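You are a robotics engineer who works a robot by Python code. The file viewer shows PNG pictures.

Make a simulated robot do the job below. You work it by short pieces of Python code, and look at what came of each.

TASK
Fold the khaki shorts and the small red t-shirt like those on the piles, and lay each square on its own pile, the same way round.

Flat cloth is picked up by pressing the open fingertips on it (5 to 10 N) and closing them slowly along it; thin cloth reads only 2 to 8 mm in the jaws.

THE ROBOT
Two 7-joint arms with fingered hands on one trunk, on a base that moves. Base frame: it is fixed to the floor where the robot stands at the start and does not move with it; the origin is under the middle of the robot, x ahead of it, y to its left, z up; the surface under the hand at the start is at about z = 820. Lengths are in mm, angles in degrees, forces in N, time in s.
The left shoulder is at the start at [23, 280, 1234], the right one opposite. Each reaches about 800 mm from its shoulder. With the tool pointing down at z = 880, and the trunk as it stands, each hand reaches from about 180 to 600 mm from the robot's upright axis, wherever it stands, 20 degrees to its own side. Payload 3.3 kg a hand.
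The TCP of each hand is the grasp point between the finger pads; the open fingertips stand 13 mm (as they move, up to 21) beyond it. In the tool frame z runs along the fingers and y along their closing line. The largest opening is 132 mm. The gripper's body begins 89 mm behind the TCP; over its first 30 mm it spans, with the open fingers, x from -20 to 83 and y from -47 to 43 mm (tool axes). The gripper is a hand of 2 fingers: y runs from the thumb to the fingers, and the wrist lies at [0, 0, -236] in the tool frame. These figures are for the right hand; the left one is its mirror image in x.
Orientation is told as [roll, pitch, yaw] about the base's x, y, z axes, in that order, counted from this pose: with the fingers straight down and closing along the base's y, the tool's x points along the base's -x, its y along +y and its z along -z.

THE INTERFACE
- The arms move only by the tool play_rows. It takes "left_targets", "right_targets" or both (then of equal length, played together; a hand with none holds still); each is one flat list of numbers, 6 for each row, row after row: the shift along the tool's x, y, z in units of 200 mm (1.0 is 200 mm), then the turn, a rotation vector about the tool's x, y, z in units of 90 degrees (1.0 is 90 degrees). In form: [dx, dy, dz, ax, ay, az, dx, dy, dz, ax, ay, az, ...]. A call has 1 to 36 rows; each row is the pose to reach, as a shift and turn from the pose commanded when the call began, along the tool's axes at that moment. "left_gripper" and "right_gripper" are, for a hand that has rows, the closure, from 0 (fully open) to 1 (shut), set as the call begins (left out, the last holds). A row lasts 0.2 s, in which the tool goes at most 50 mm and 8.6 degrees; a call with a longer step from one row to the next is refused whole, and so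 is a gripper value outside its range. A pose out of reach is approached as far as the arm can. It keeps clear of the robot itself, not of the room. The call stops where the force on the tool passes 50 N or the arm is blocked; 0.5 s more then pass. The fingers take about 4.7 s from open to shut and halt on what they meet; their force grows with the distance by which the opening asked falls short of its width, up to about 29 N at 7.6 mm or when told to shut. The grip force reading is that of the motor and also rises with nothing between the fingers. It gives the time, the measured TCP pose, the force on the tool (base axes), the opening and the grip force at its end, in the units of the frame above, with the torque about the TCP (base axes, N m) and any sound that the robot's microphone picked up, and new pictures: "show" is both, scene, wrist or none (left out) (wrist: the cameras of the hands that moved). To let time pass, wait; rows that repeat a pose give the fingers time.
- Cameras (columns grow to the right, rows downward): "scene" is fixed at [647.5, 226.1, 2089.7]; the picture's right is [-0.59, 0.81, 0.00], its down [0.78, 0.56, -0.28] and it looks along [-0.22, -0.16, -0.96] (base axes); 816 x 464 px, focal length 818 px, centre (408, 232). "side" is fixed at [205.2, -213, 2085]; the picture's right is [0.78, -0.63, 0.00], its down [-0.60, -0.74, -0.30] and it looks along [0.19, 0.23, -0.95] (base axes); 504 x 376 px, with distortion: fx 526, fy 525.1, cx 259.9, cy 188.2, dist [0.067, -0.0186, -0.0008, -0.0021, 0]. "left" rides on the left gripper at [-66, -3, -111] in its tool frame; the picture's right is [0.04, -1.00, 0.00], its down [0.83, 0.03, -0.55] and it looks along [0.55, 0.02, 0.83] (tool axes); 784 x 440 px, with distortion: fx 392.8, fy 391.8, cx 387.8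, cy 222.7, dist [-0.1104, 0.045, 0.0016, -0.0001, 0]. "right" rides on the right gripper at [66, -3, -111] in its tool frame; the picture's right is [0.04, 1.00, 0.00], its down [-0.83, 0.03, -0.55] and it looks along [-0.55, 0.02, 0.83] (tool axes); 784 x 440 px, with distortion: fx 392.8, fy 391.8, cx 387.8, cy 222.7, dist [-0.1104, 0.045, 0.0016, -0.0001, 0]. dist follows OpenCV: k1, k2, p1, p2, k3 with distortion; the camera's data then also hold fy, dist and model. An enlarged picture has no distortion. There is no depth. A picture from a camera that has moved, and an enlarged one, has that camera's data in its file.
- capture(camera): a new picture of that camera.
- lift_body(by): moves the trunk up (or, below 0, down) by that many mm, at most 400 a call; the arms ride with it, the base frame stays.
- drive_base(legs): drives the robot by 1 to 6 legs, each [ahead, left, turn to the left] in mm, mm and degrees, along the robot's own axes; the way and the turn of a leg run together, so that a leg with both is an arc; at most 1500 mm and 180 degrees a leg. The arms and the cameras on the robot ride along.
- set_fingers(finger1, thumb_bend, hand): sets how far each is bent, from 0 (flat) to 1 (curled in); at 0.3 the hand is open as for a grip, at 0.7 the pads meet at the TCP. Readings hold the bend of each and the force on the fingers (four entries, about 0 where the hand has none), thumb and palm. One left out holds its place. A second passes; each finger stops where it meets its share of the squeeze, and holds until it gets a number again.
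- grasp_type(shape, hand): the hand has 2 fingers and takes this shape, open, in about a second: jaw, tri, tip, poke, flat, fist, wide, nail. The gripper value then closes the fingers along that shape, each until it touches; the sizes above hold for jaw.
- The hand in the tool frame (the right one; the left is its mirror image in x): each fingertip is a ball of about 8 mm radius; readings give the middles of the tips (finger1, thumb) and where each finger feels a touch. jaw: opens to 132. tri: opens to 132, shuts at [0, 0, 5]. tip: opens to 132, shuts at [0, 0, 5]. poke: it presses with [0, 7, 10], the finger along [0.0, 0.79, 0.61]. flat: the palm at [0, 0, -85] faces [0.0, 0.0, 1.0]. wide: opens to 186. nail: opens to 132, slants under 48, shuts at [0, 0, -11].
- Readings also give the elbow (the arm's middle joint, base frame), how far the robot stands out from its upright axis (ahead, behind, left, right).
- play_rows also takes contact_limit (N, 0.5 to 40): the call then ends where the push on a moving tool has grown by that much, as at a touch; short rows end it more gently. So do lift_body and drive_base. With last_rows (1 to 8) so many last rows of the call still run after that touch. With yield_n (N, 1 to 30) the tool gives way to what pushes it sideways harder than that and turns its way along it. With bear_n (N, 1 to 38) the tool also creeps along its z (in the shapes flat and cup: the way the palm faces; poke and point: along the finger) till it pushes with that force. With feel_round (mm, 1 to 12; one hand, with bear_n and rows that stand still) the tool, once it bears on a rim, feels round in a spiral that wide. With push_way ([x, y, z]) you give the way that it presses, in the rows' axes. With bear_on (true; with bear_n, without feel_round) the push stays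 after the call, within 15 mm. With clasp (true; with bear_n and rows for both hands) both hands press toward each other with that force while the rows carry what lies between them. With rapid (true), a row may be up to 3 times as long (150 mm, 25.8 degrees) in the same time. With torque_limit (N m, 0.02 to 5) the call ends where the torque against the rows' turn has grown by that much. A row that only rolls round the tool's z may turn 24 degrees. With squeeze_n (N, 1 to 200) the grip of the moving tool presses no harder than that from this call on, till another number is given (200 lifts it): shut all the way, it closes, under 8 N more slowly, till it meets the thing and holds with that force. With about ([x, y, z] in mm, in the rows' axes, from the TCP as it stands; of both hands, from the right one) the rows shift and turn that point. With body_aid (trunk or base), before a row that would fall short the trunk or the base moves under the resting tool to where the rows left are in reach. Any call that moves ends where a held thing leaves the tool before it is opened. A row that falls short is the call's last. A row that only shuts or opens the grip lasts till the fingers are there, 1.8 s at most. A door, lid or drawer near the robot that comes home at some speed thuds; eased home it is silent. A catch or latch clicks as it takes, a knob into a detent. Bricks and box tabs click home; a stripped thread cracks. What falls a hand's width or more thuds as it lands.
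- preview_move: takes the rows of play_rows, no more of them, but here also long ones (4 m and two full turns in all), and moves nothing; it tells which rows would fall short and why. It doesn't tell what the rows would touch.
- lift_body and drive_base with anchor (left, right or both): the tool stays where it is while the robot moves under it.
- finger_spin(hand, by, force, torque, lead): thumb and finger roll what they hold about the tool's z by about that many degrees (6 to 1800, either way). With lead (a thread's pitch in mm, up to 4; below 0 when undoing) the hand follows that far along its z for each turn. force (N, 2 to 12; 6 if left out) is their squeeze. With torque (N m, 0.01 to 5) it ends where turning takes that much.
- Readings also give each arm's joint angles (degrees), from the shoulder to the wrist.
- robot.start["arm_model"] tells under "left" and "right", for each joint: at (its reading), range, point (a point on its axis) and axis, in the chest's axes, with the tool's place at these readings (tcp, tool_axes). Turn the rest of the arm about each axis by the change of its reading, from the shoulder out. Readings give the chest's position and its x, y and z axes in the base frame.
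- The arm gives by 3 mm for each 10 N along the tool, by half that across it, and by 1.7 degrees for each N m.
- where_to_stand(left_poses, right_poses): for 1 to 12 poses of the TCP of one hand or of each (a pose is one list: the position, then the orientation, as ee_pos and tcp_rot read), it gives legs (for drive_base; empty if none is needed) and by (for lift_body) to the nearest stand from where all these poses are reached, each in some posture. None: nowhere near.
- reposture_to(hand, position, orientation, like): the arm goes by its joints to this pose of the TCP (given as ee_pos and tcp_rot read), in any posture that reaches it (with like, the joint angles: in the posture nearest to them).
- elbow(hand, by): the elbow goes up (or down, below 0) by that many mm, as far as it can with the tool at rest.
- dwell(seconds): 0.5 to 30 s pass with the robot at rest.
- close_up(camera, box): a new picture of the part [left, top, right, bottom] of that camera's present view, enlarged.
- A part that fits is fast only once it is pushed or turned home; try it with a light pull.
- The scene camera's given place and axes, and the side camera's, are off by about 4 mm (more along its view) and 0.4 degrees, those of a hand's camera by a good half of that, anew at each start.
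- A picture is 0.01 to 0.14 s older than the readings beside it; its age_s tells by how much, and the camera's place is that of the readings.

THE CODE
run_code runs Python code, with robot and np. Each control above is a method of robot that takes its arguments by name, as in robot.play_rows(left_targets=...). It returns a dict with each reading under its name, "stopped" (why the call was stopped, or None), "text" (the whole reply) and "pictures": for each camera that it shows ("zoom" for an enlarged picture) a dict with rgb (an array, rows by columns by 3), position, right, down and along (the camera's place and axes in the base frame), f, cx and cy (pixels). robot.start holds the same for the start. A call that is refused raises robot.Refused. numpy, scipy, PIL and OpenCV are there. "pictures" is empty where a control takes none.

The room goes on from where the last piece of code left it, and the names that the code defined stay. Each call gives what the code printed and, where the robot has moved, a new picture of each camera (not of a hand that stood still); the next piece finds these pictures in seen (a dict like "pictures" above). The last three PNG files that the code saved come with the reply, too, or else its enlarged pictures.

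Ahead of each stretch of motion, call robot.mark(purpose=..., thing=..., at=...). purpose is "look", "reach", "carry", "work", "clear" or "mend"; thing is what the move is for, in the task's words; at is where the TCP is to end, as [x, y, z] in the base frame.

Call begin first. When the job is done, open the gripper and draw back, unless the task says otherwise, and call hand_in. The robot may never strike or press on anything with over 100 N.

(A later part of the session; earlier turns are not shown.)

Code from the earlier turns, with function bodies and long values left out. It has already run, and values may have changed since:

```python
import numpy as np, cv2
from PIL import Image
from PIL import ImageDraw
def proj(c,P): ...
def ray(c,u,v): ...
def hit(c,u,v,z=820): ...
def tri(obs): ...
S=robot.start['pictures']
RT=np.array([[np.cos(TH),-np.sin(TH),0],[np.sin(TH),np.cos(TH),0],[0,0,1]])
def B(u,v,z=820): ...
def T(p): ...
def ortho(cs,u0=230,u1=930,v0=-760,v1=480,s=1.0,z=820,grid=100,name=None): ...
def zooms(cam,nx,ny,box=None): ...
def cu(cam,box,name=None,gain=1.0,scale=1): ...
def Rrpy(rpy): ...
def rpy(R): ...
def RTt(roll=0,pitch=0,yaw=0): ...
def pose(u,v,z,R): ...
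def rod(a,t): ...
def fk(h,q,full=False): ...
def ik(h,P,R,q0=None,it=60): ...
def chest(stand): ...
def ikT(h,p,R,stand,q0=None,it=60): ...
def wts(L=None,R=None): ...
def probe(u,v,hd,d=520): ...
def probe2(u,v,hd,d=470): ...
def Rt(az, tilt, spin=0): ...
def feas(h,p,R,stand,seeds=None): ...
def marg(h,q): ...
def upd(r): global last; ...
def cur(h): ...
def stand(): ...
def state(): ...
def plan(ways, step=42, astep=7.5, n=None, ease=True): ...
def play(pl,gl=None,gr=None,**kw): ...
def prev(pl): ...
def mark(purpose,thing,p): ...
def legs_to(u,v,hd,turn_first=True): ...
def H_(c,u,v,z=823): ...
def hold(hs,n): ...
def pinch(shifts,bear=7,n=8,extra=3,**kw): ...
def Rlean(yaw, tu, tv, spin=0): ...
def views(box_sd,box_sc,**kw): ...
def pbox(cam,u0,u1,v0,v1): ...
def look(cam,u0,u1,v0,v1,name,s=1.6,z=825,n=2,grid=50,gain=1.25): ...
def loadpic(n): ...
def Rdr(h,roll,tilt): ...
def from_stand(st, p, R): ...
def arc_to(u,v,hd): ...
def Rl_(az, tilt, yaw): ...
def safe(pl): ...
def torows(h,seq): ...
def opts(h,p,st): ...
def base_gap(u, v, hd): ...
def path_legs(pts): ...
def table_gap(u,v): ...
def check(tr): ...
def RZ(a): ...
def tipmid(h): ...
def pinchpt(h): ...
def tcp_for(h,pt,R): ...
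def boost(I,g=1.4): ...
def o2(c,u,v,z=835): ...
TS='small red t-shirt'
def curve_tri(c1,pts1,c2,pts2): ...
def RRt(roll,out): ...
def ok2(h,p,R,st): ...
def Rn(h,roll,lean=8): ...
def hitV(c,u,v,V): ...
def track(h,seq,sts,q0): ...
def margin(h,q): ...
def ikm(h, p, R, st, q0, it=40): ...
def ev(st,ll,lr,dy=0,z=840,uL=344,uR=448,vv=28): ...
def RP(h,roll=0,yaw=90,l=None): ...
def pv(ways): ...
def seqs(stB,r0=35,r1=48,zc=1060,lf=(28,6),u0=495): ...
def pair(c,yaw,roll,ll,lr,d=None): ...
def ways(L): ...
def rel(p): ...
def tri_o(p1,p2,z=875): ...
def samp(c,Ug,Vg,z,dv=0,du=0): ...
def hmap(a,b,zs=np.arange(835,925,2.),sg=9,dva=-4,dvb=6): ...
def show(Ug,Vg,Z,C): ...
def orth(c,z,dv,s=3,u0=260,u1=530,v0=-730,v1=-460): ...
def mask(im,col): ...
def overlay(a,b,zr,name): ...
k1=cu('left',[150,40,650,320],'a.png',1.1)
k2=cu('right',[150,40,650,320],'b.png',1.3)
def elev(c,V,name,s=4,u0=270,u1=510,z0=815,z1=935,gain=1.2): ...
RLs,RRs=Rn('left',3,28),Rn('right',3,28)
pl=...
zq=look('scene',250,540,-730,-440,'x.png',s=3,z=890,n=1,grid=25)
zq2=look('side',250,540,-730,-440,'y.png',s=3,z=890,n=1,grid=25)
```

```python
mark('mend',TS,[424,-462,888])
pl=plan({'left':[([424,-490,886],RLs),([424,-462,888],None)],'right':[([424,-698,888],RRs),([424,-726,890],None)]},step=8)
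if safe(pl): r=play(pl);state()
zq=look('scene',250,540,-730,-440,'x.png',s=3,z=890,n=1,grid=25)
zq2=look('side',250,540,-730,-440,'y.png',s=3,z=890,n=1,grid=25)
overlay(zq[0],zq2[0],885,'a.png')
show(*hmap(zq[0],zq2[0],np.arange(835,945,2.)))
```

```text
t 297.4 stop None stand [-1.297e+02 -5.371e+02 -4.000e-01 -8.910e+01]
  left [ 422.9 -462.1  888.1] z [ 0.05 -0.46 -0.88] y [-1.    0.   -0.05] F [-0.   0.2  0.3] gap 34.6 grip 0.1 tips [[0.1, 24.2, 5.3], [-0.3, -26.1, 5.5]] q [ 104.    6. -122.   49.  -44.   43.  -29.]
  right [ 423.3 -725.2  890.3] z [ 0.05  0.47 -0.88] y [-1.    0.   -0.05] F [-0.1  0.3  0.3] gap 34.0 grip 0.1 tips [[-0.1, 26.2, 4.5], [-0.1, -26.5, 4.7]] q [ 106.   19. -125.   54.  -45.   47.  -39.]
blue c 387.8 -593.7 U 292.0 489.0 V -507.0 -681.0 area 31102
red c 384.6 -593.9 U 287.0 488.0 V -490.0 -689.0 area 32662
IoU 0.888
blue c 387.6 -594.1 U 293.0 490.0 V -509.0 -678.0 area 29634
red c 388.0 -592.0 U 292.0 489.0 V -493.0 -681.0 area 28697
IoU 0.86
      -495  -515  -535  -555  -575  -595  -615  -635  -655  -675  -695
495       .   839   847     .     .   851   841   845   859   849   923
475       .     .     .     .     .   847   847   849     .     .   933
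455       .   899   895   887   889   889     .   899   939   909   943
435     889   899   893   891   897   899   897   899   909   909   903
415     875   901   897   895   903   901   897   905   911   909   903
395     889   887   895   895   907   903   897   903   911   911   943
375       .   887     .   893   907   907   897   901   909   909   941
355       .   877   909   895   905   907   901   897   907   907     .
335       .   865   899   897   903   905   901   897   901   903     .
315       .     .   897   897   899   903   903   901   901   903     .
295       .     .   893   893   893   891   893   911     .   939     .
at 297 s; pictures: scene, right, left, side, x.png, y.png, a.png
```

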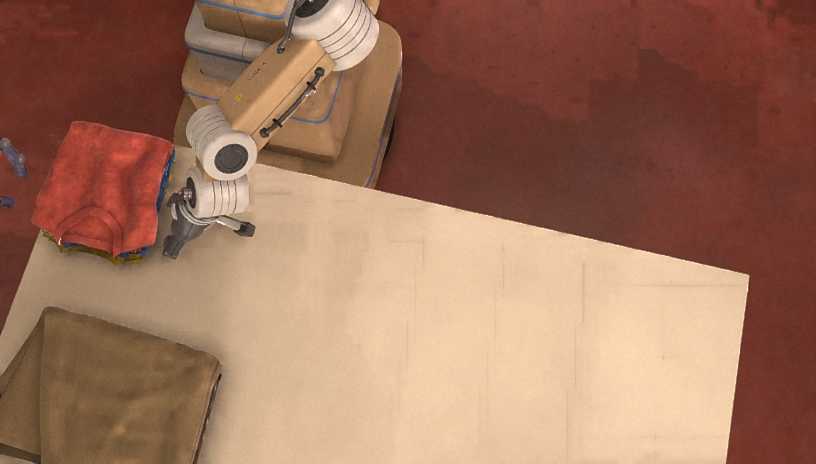

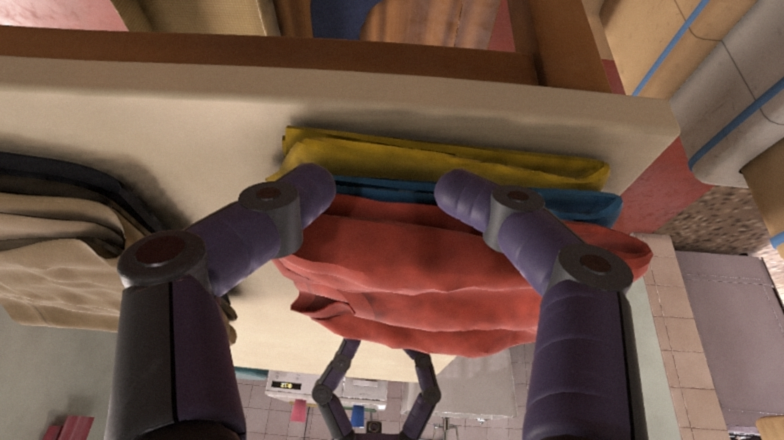

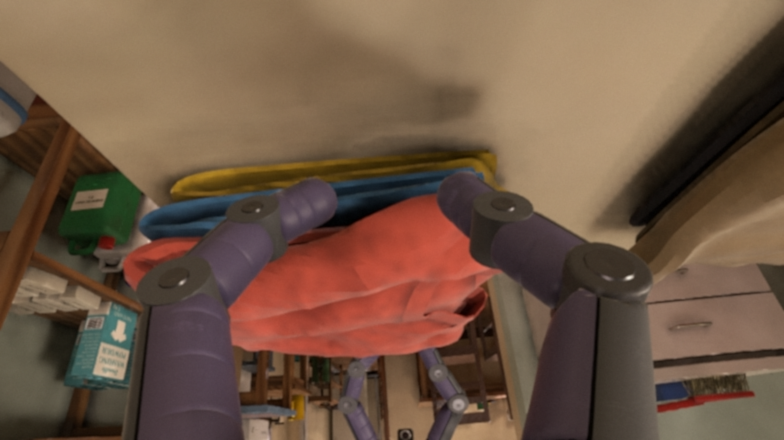

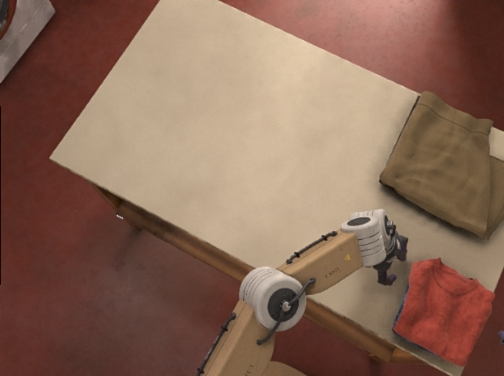

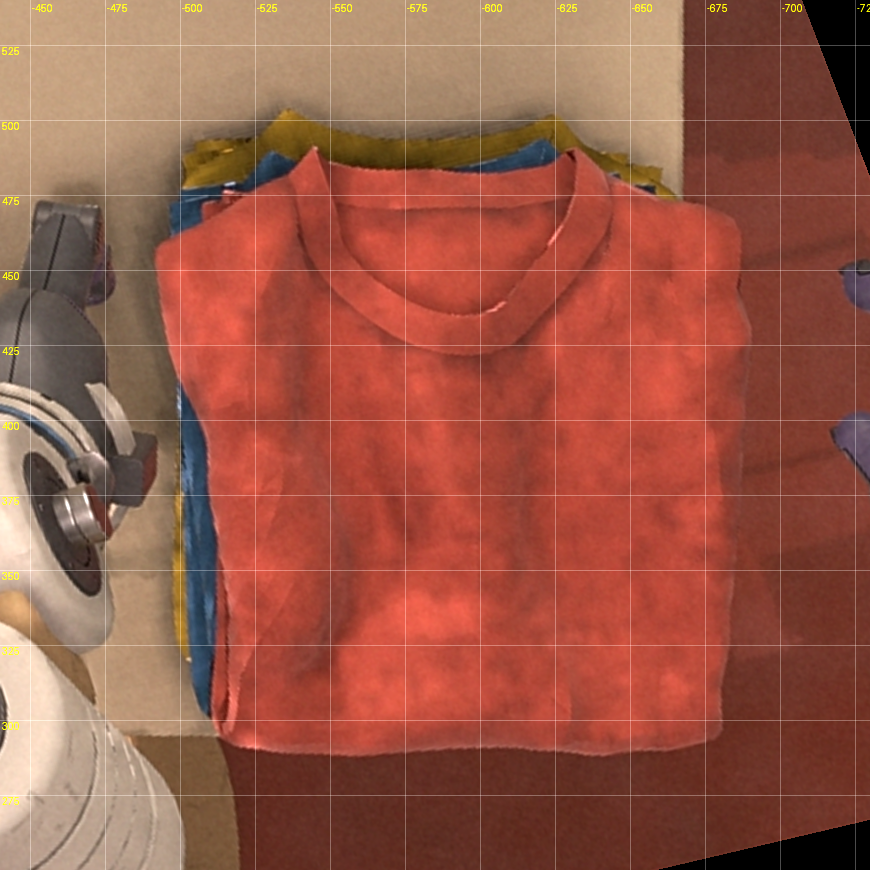

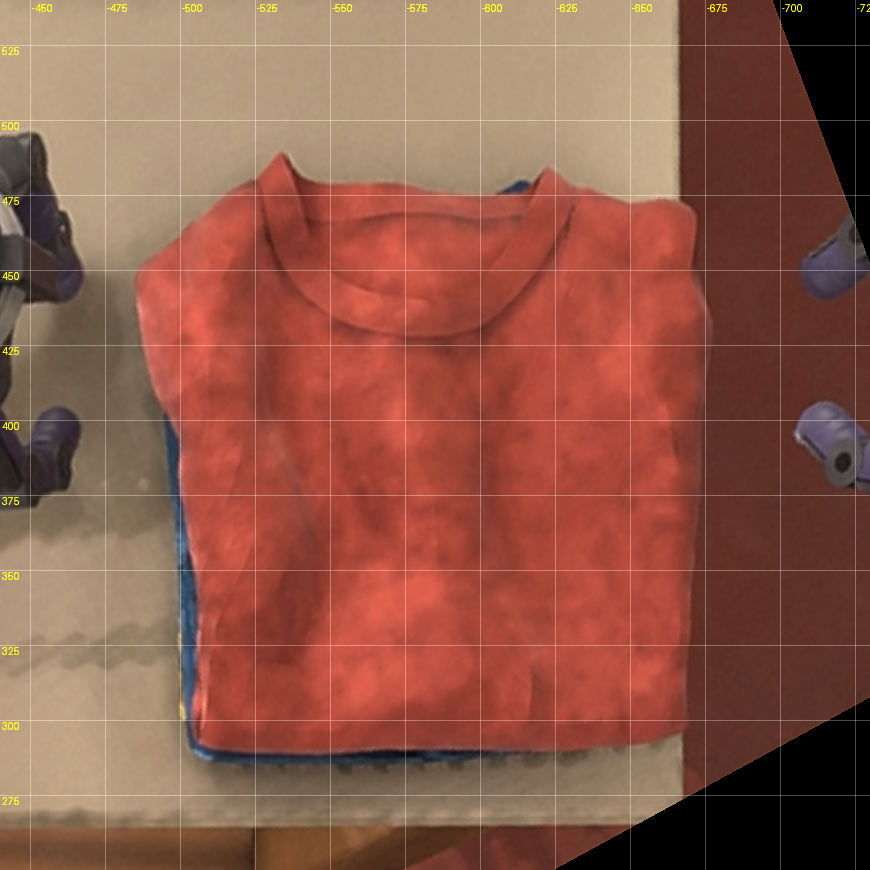

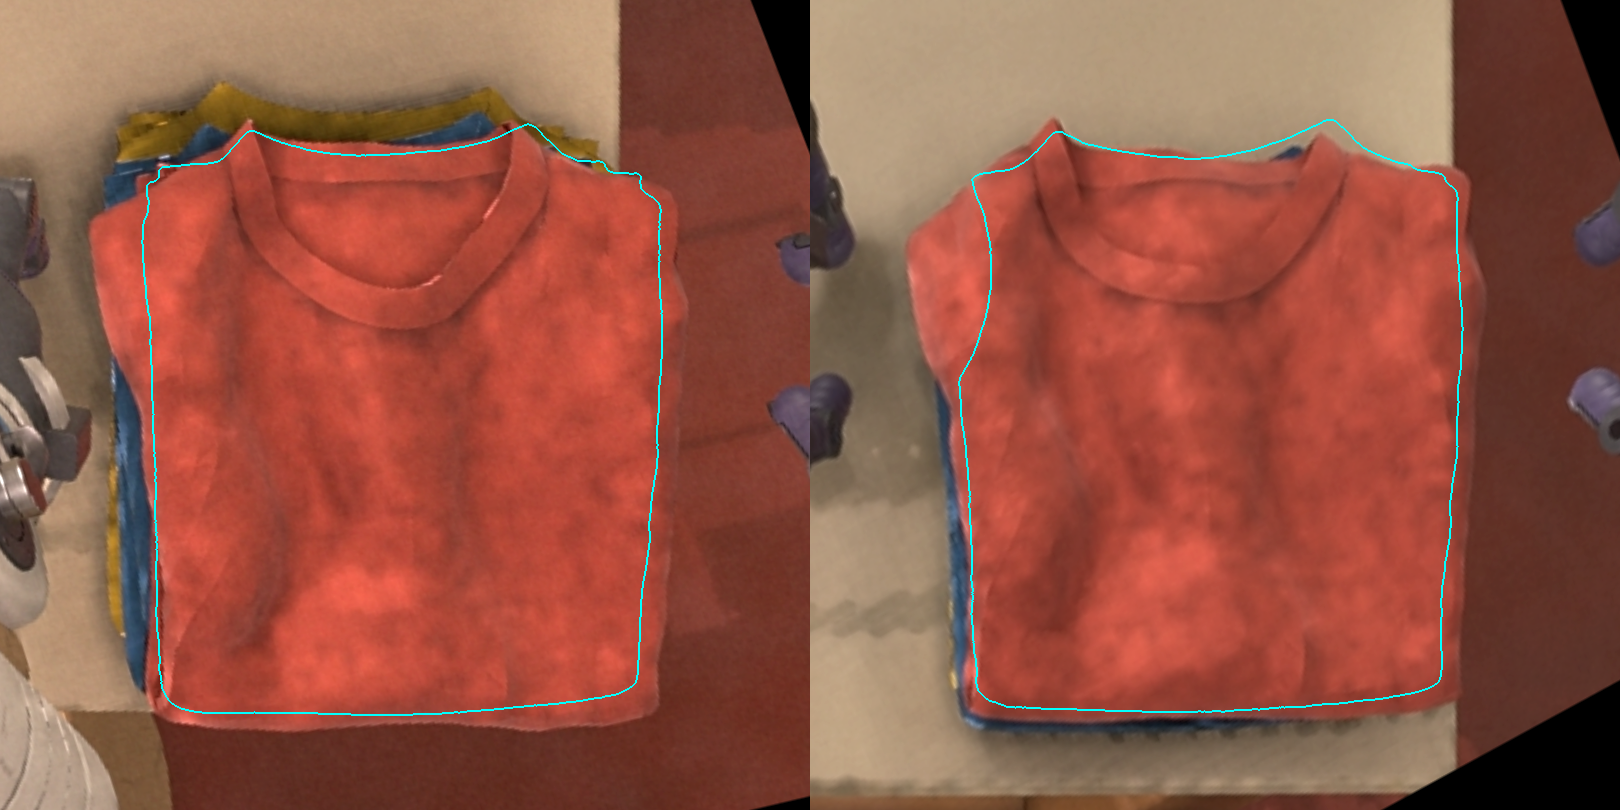

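```python
mark('mend',TS,[430,-526,887])
pl=plan({'left':[([430,-474,870],RLs),([430,-494,871],None),([430,-508,879],None),([430,-526,886],None)],
         'right':[([425,-708,890],RRs),([425,-694,890],None),([425,-684,890],None),([425,-680,890],None)]},step=7)
if safe(pl): r=play(pl,gl=0.85);state()
zq=look('scene',250,540,-730,-440,'x.png',s=3,z=890,n=1,grid=25)
zq2=look('side',250,540,-730,-440,'y.png',s=3,z=890,n=1,grid=25)
```

```text
t 300.4 stop None stand [-1.297e+02 -5.371e+02 -4.000e-01 -8.910e+01]
  left [ 431.1 -526.7  886.1] z [ 0.05 -0.47 -0.88] y [-1.   -0.01 -0.05] F [0.1 0.6 0.4] gap 10.6 grip 0.8 tips [[0.7, 11.7, 3.7], [0.6, -12.6, 4.3]] q [ 100.   -9. -128.   31.  -40.   51.  -23.]
  right [ 425.2 -680.4  889.5] z [ 0.05  0.47 -0.88] y [-1.    0.   -0.05] F [0.  0.  0.3] gap 34.0 grip 0.0 tips [[-0.1, 26.2, 4.5], [-0.1, -26.5, 4.7]] q [ 105.   14. -123.   52.  -45.   45.  -35.]
at 300 s; pictures: scene, right, left, side, x.png, y.png
```

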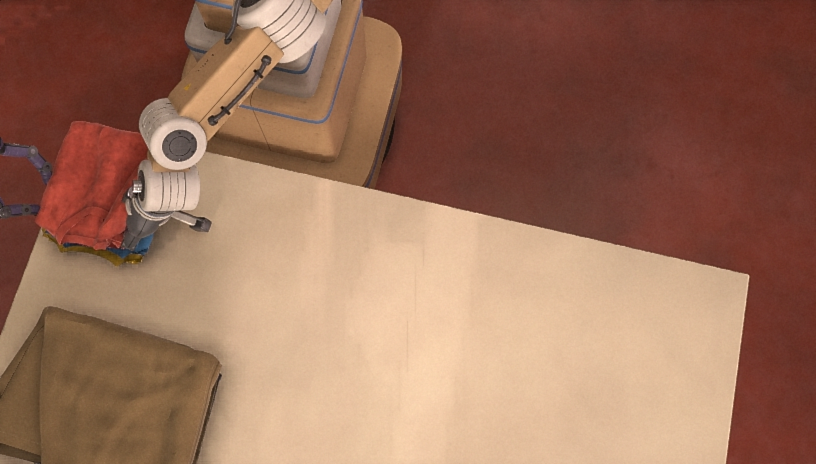

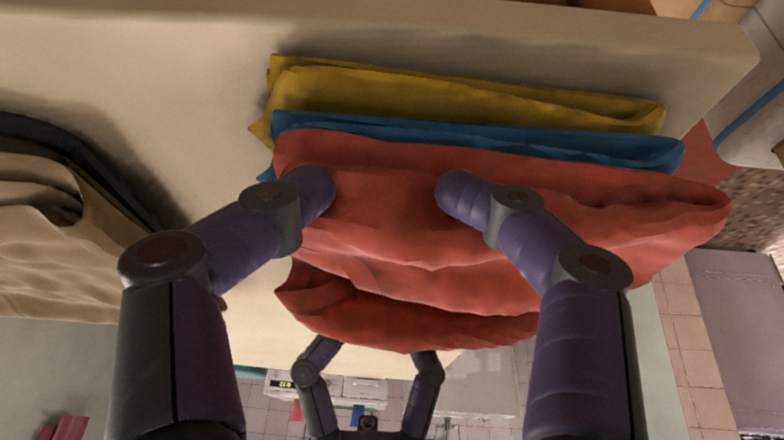

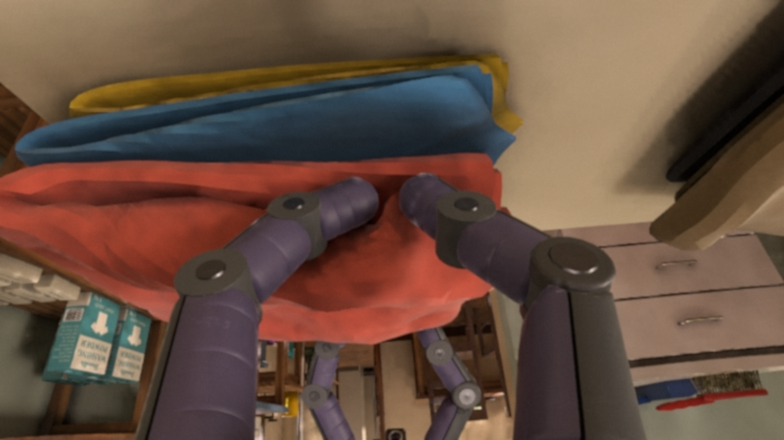

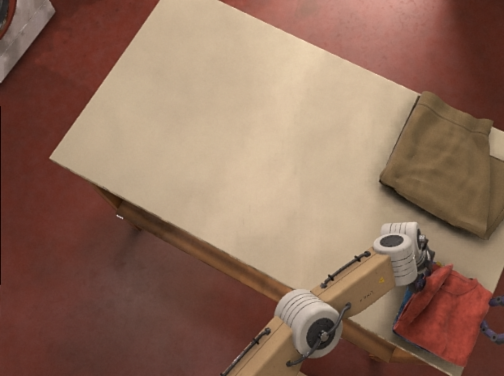

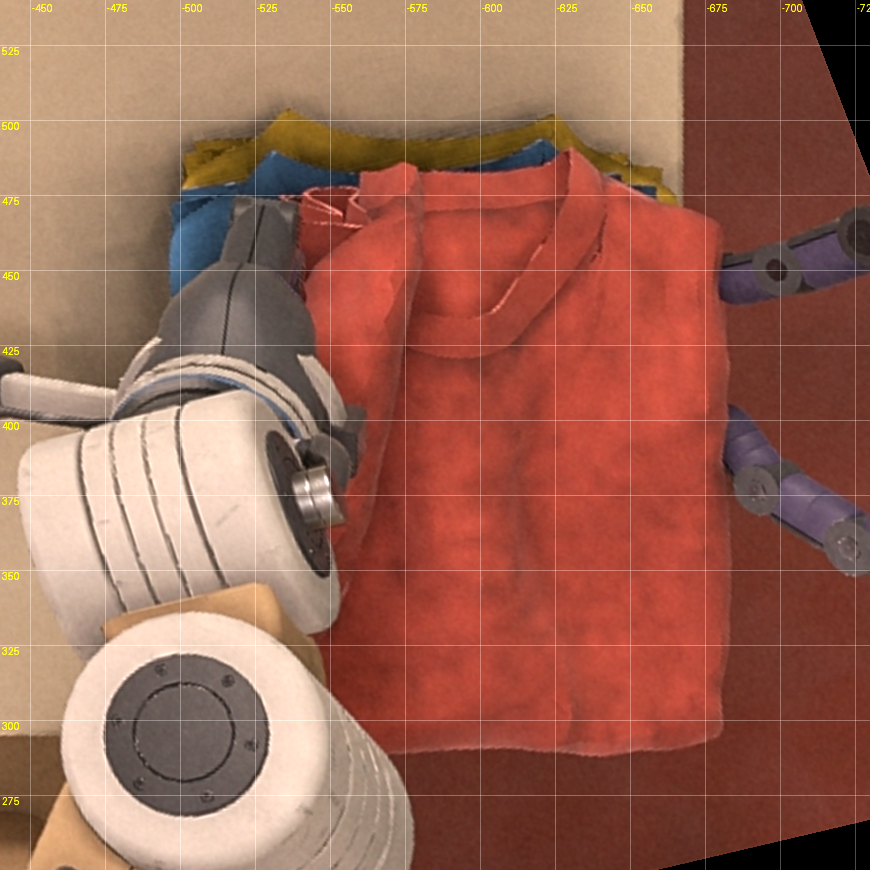

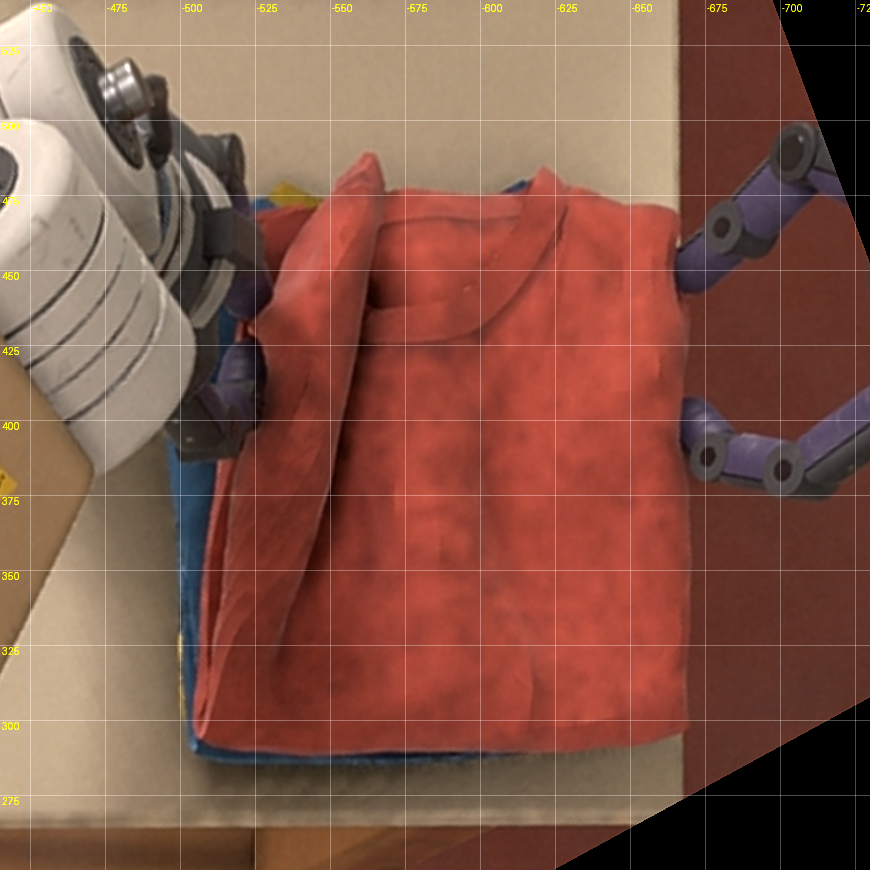

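```python
mark('mend',TS,[430,-465,890])
pl=plan({'left':[([431,-505,885],RLs),([430,-465,890],None)],'right':[([425,-690,890],RRs),([425,-724,892],None)]},step=7)
if safe(pl): r=play(pl,gl=0.78);state()
zq=look('scene',250,540,-730,-440,'x.png',s=3,z=890,n=1,grid=25)
zq2=look('side',250,540,-730,-440,'y.png',s=3,z=890,n=1,grid=25)
overlay(zq[0],zq2[0],885,'a.png')
show(*hmap(zq[0],zq2[0],np.arange(835,945,2.)))
```

```text
t 302.8 stop None stand [-1.297e+02 -5.371e+02 -4.000e-01 -8.910e+01]
  left [ 430.  -464.3  889.9] z [ 0.04 -0.47 -0.88] y [-1.    0.   -0.05] F [-0.1  0.1  0.3] gap 29.0 grip 0.0 tips [[0.4, 22.1, 4.5], [-0.2, -22.6, 4.0]] q [ 103.    3. -124.   44.  -44.   47.  -29.]
  right [ 425.2 -724.   892.1] z [ 0.05  0.47 -0.88] y [-1.    0.   -0.05] F [-0.2  0.3  0.4] gap 34.0 grip 0.1 tips [[-0.1, 26.2, 4.5], [-0.1, -26.5, 4.7]] q [ 106.   19. -126.   53.  -45.   48.  -39.]
blue c 387.8 -593.7 U 292.0 489.0 V -507.0 -681.0 area 31102
red c 384.7 -599.3 U 287.0 488.0 V -500.0 -688.0 area 30198
IoU 0.859
blue c 387.6 -594.1 U 293.0 490.0 V -509.0 -678.0 area 29634
red c 386.0 -613.3 U 291.0 483.0 V -535.0 -682.0 area 21824
IoU 0.716
      -495  -515  -535  -555  -575  -595  -615  -635  -655  -675  -695
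495       .   835     .     .     .   849   843   845   859   849   921
475       .   837     .     .     .   845   847     .     .   935   929
455     885   883   907   887   885   887     .   899   939   913   943
435     879   877   903   891   897   899   899   901   907   909   905
415     893   883   905   895   901   901   899   903   911   909   901
395     893   887   907   895   905   903   897   903   911   911   901
375     893   889   911   895   905   907   897   899   907   909   903
355       .   879   911   895   897   907   901   897   907   907   901
335       .   859   909   895   901   905   901   897   901   905   901
315       .   863   899   895   899   901   903   901   901   903   895
295       .   891   889   891   891   891   891   911     .   939     .
at 303 s; pictures: scene, right, left, side, x.png, y.png, a.png
```

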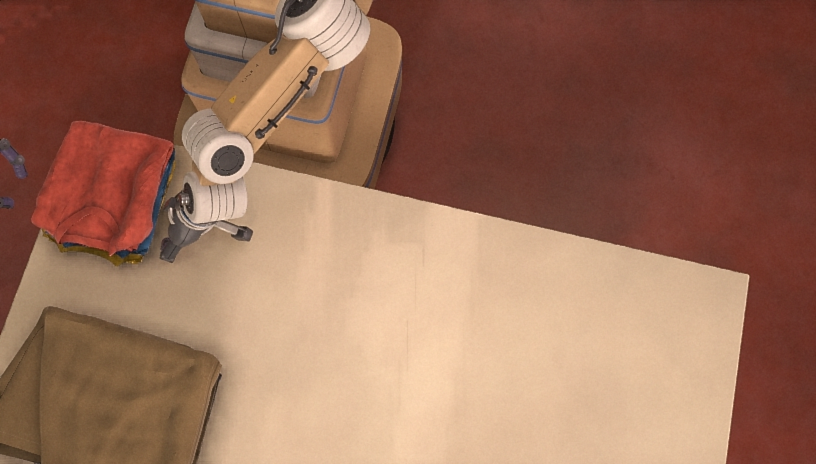

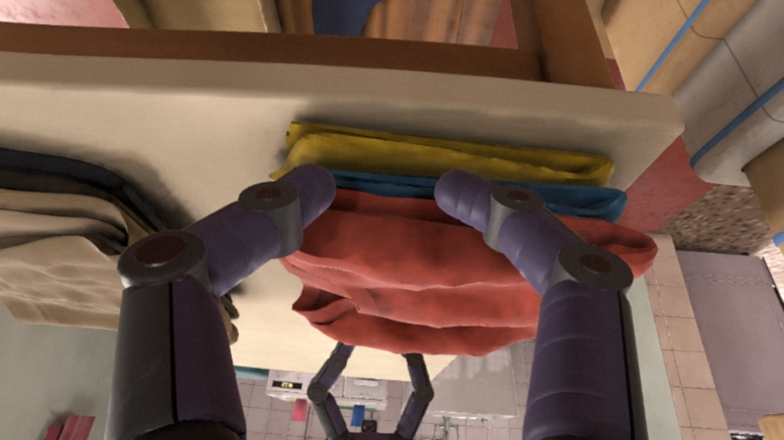

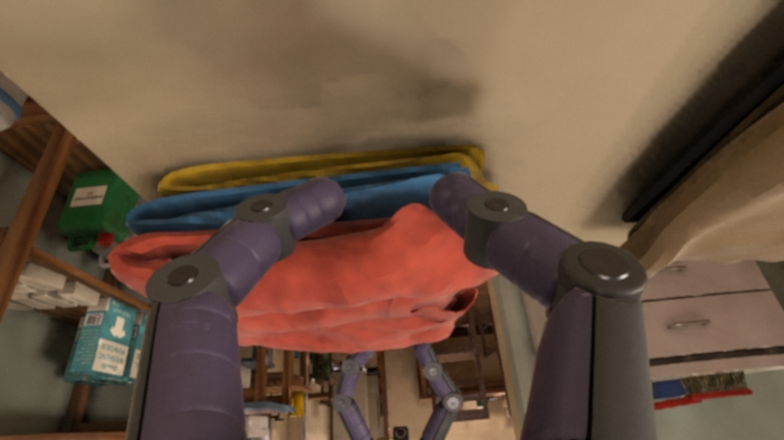

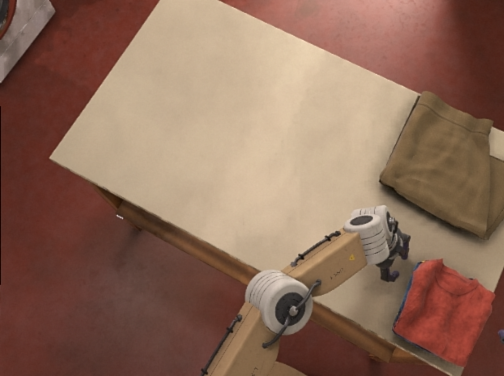

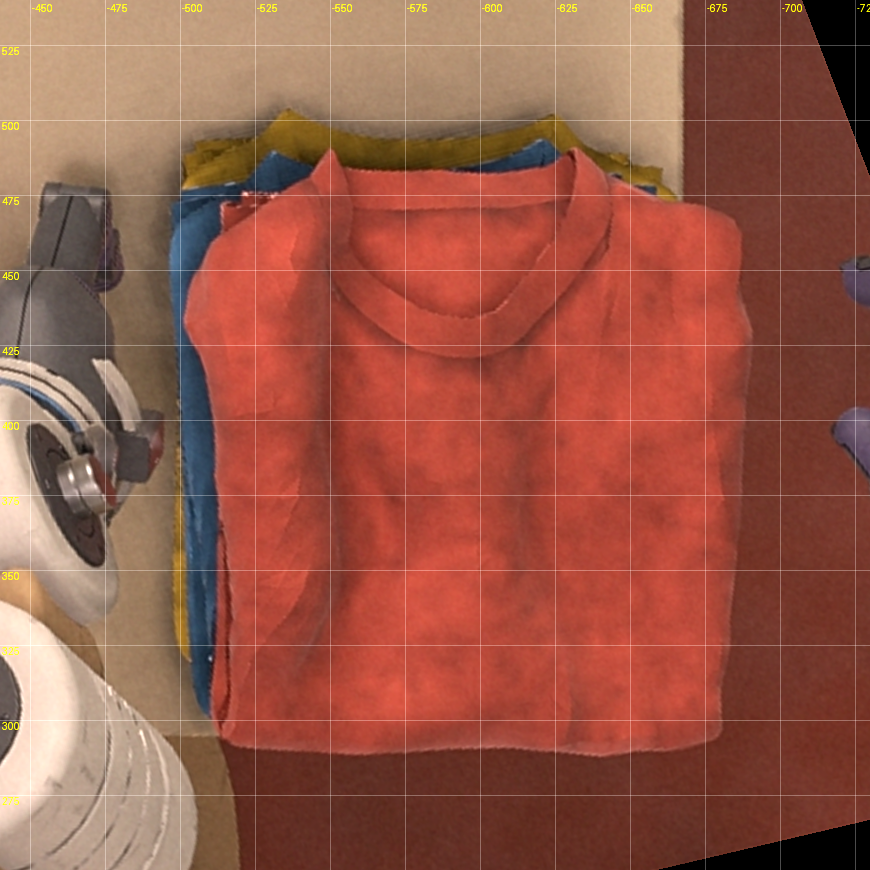

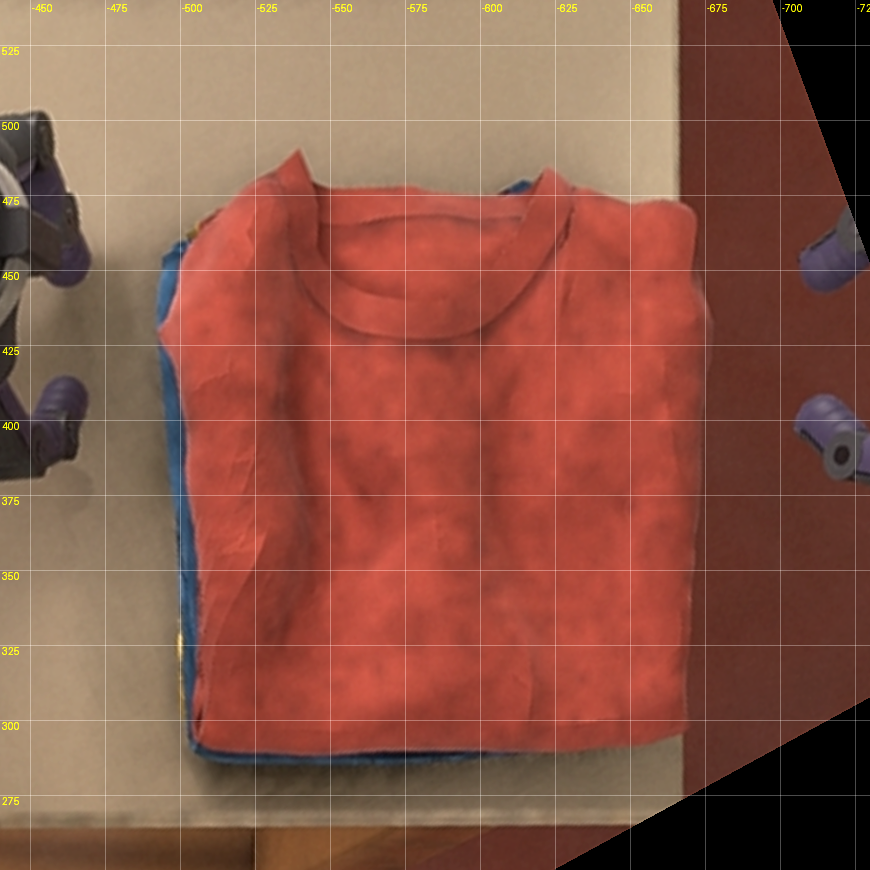

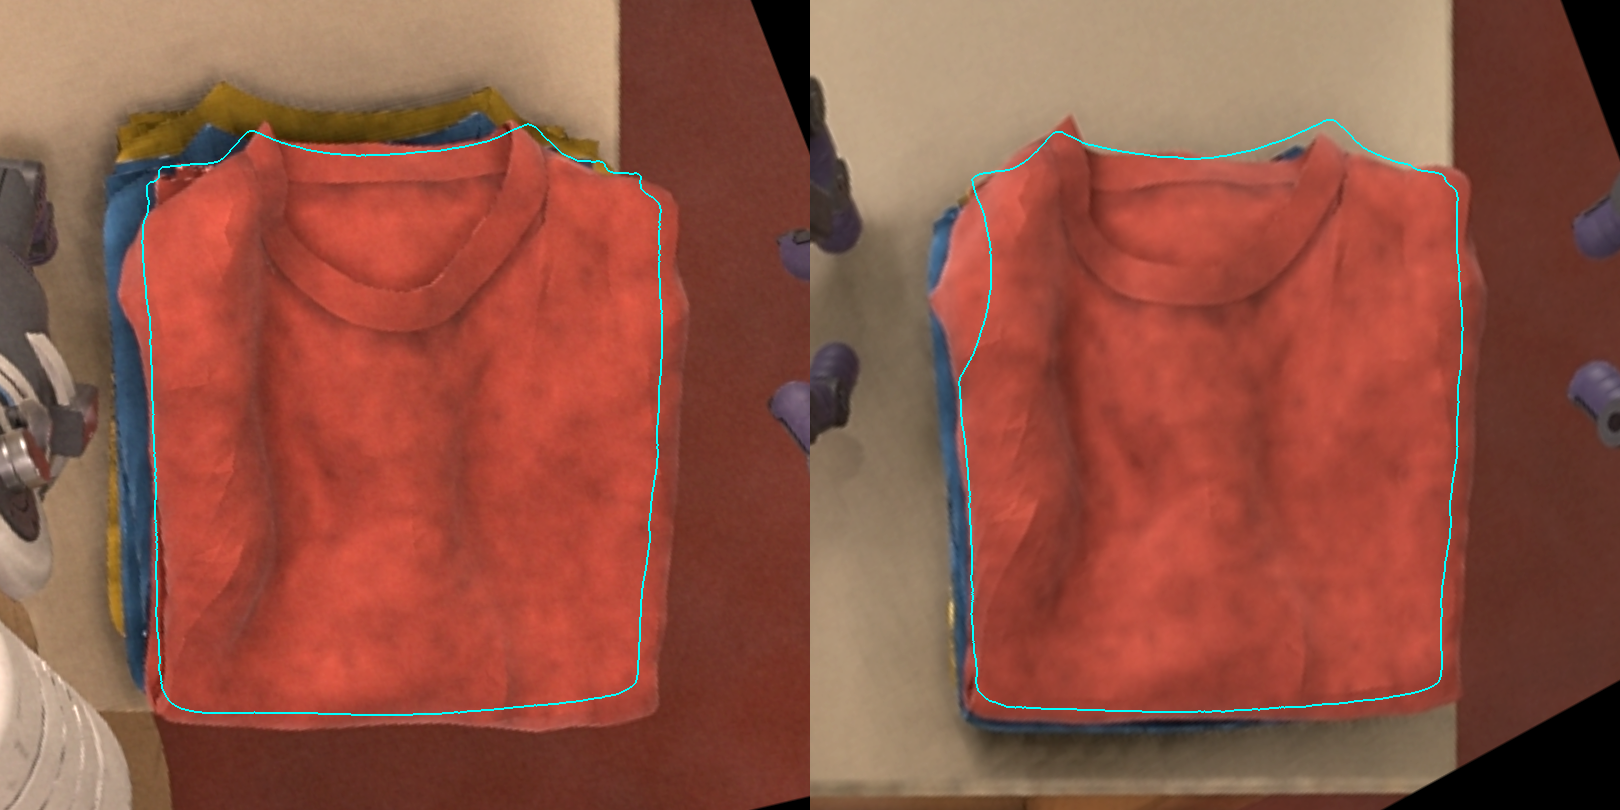

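```python
mark('clear',TS,[260,-370,1050])
pl=plan({'left':[([410,-435,960],Rn('left',5,22)),([260,-370,1050],Rn('left',10,12))],'right':[([405,-750,960],Rn('right',5,22)),([260,-780,1050],Rn('right',10,12))]},step=20)
if safe(pl): r=play(pl,gl=0.0,gr=0.0);state()
zq=look('scene',250,900,-760,-280,'a.png',s=1.6,z=875,n=2,grid=50)
zq2=look('side',250,900,-760,-280,'b.png',s=1.6,z=875,n=2,grid=50)
Image.fromarray(np.vstack([cv2.resize(S['scene']['rgb'],None,fx=1.3,fy=1.3),cv2.resize(robot.capture(camera='scene')['pictures']['scene']['rgb'],None,fx=1.3,fy=1.3)])).save('c.png')
```

```text
t 307.0 stop None stand [-1.297e+02 -5.371e+02 -4.000e-01 -8.780e+01]
  left [ 259.2 -370.4 1049.7] z [ 0.17 -0.21 -0.96] y [-0.99  0.   -0.17] F [-0.1  0.1  0.1] gap 131.7 grip 0.0 tips [[0.0, 74.0, 5.4], [0.1, -74.6, 5.4]] q [ 139.   32. -107.  111.  -67.   31.   -6.]
  right [ 260.1 -780.5 1050.9] z [ 0.16  0.21 -0.96] y [-0.99 -0.01 -0.17] F [-0.3  0.2  0.1] gap 130.7 grip 0.1 tips [[-0.1, 73.3, 4.9], [-0.3, -73.7, 5.0]] q [ 145.   41. -118.  112.  -68.   34.  -18.]
at 307 s; pictures: scene, right, left, side, a.png, b.png, c.png
```

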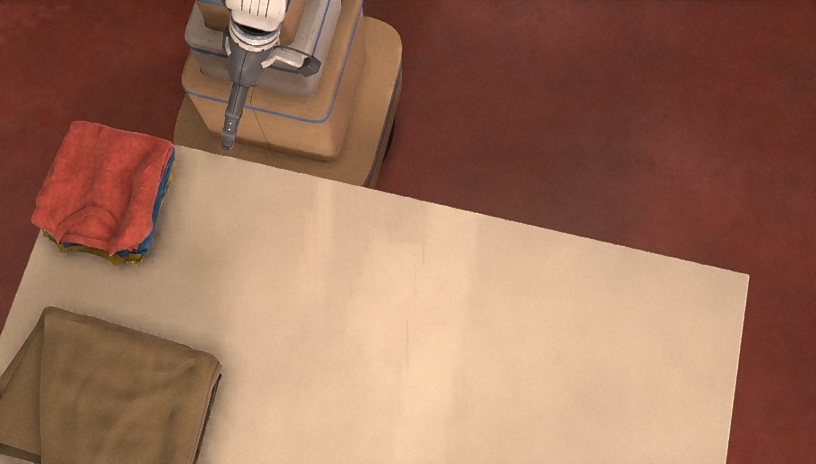

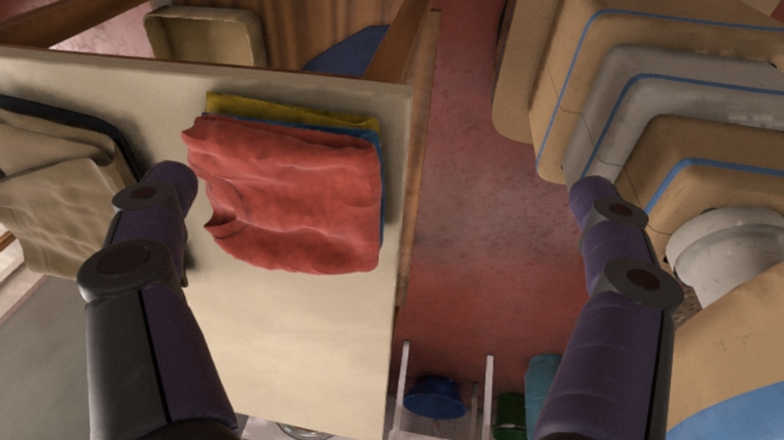

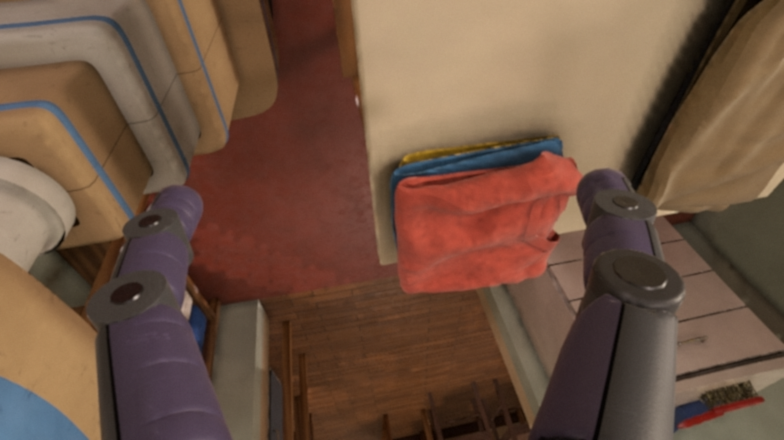

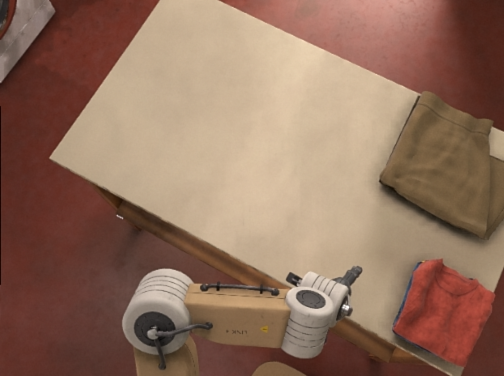

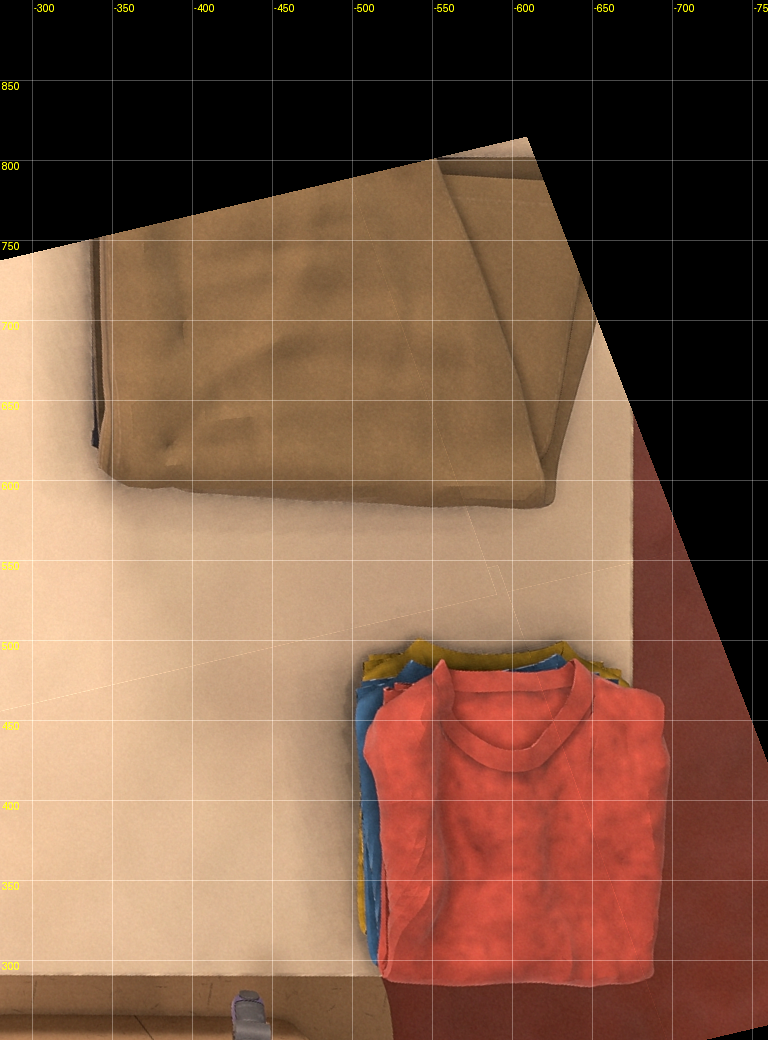

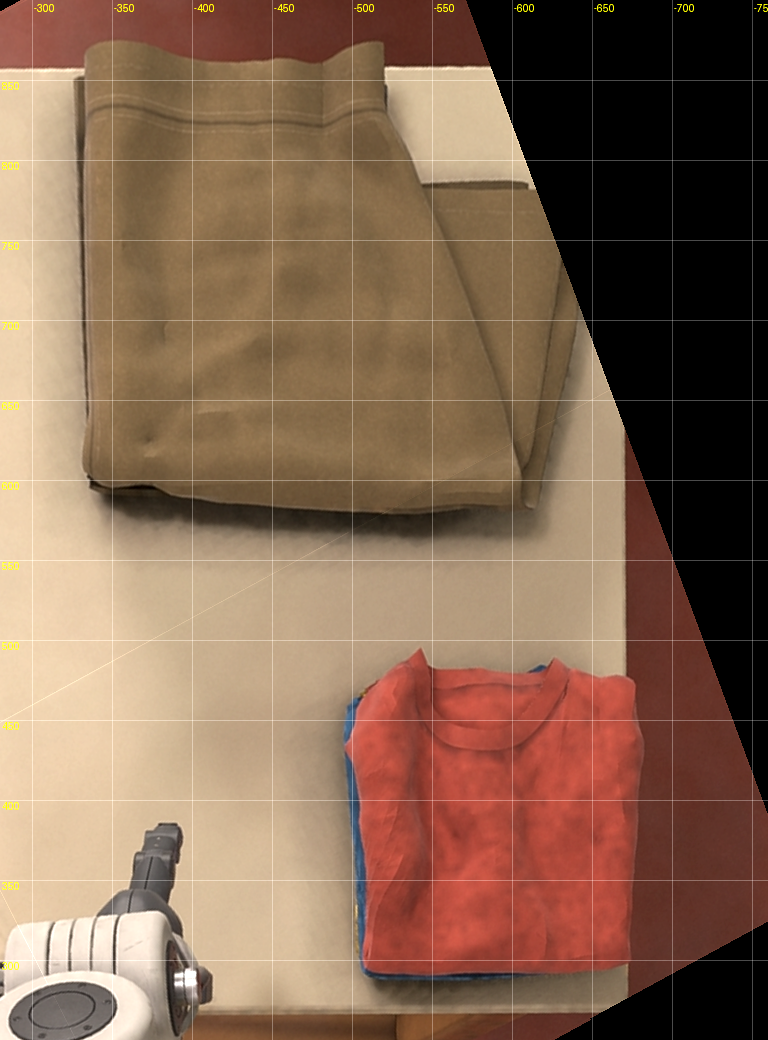

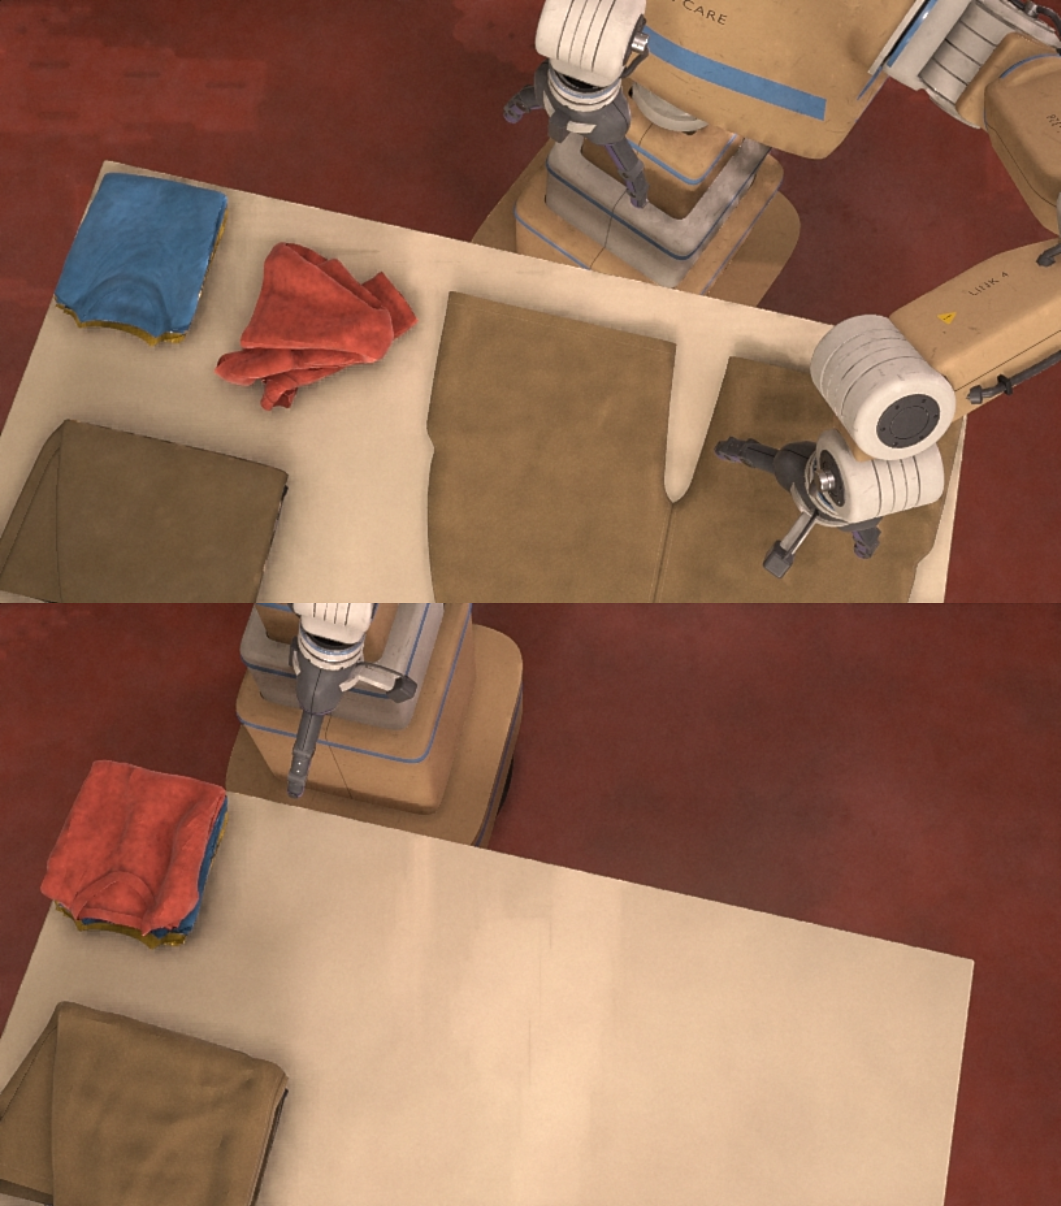

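Request:
hand_in()

```text
Handed in.
```

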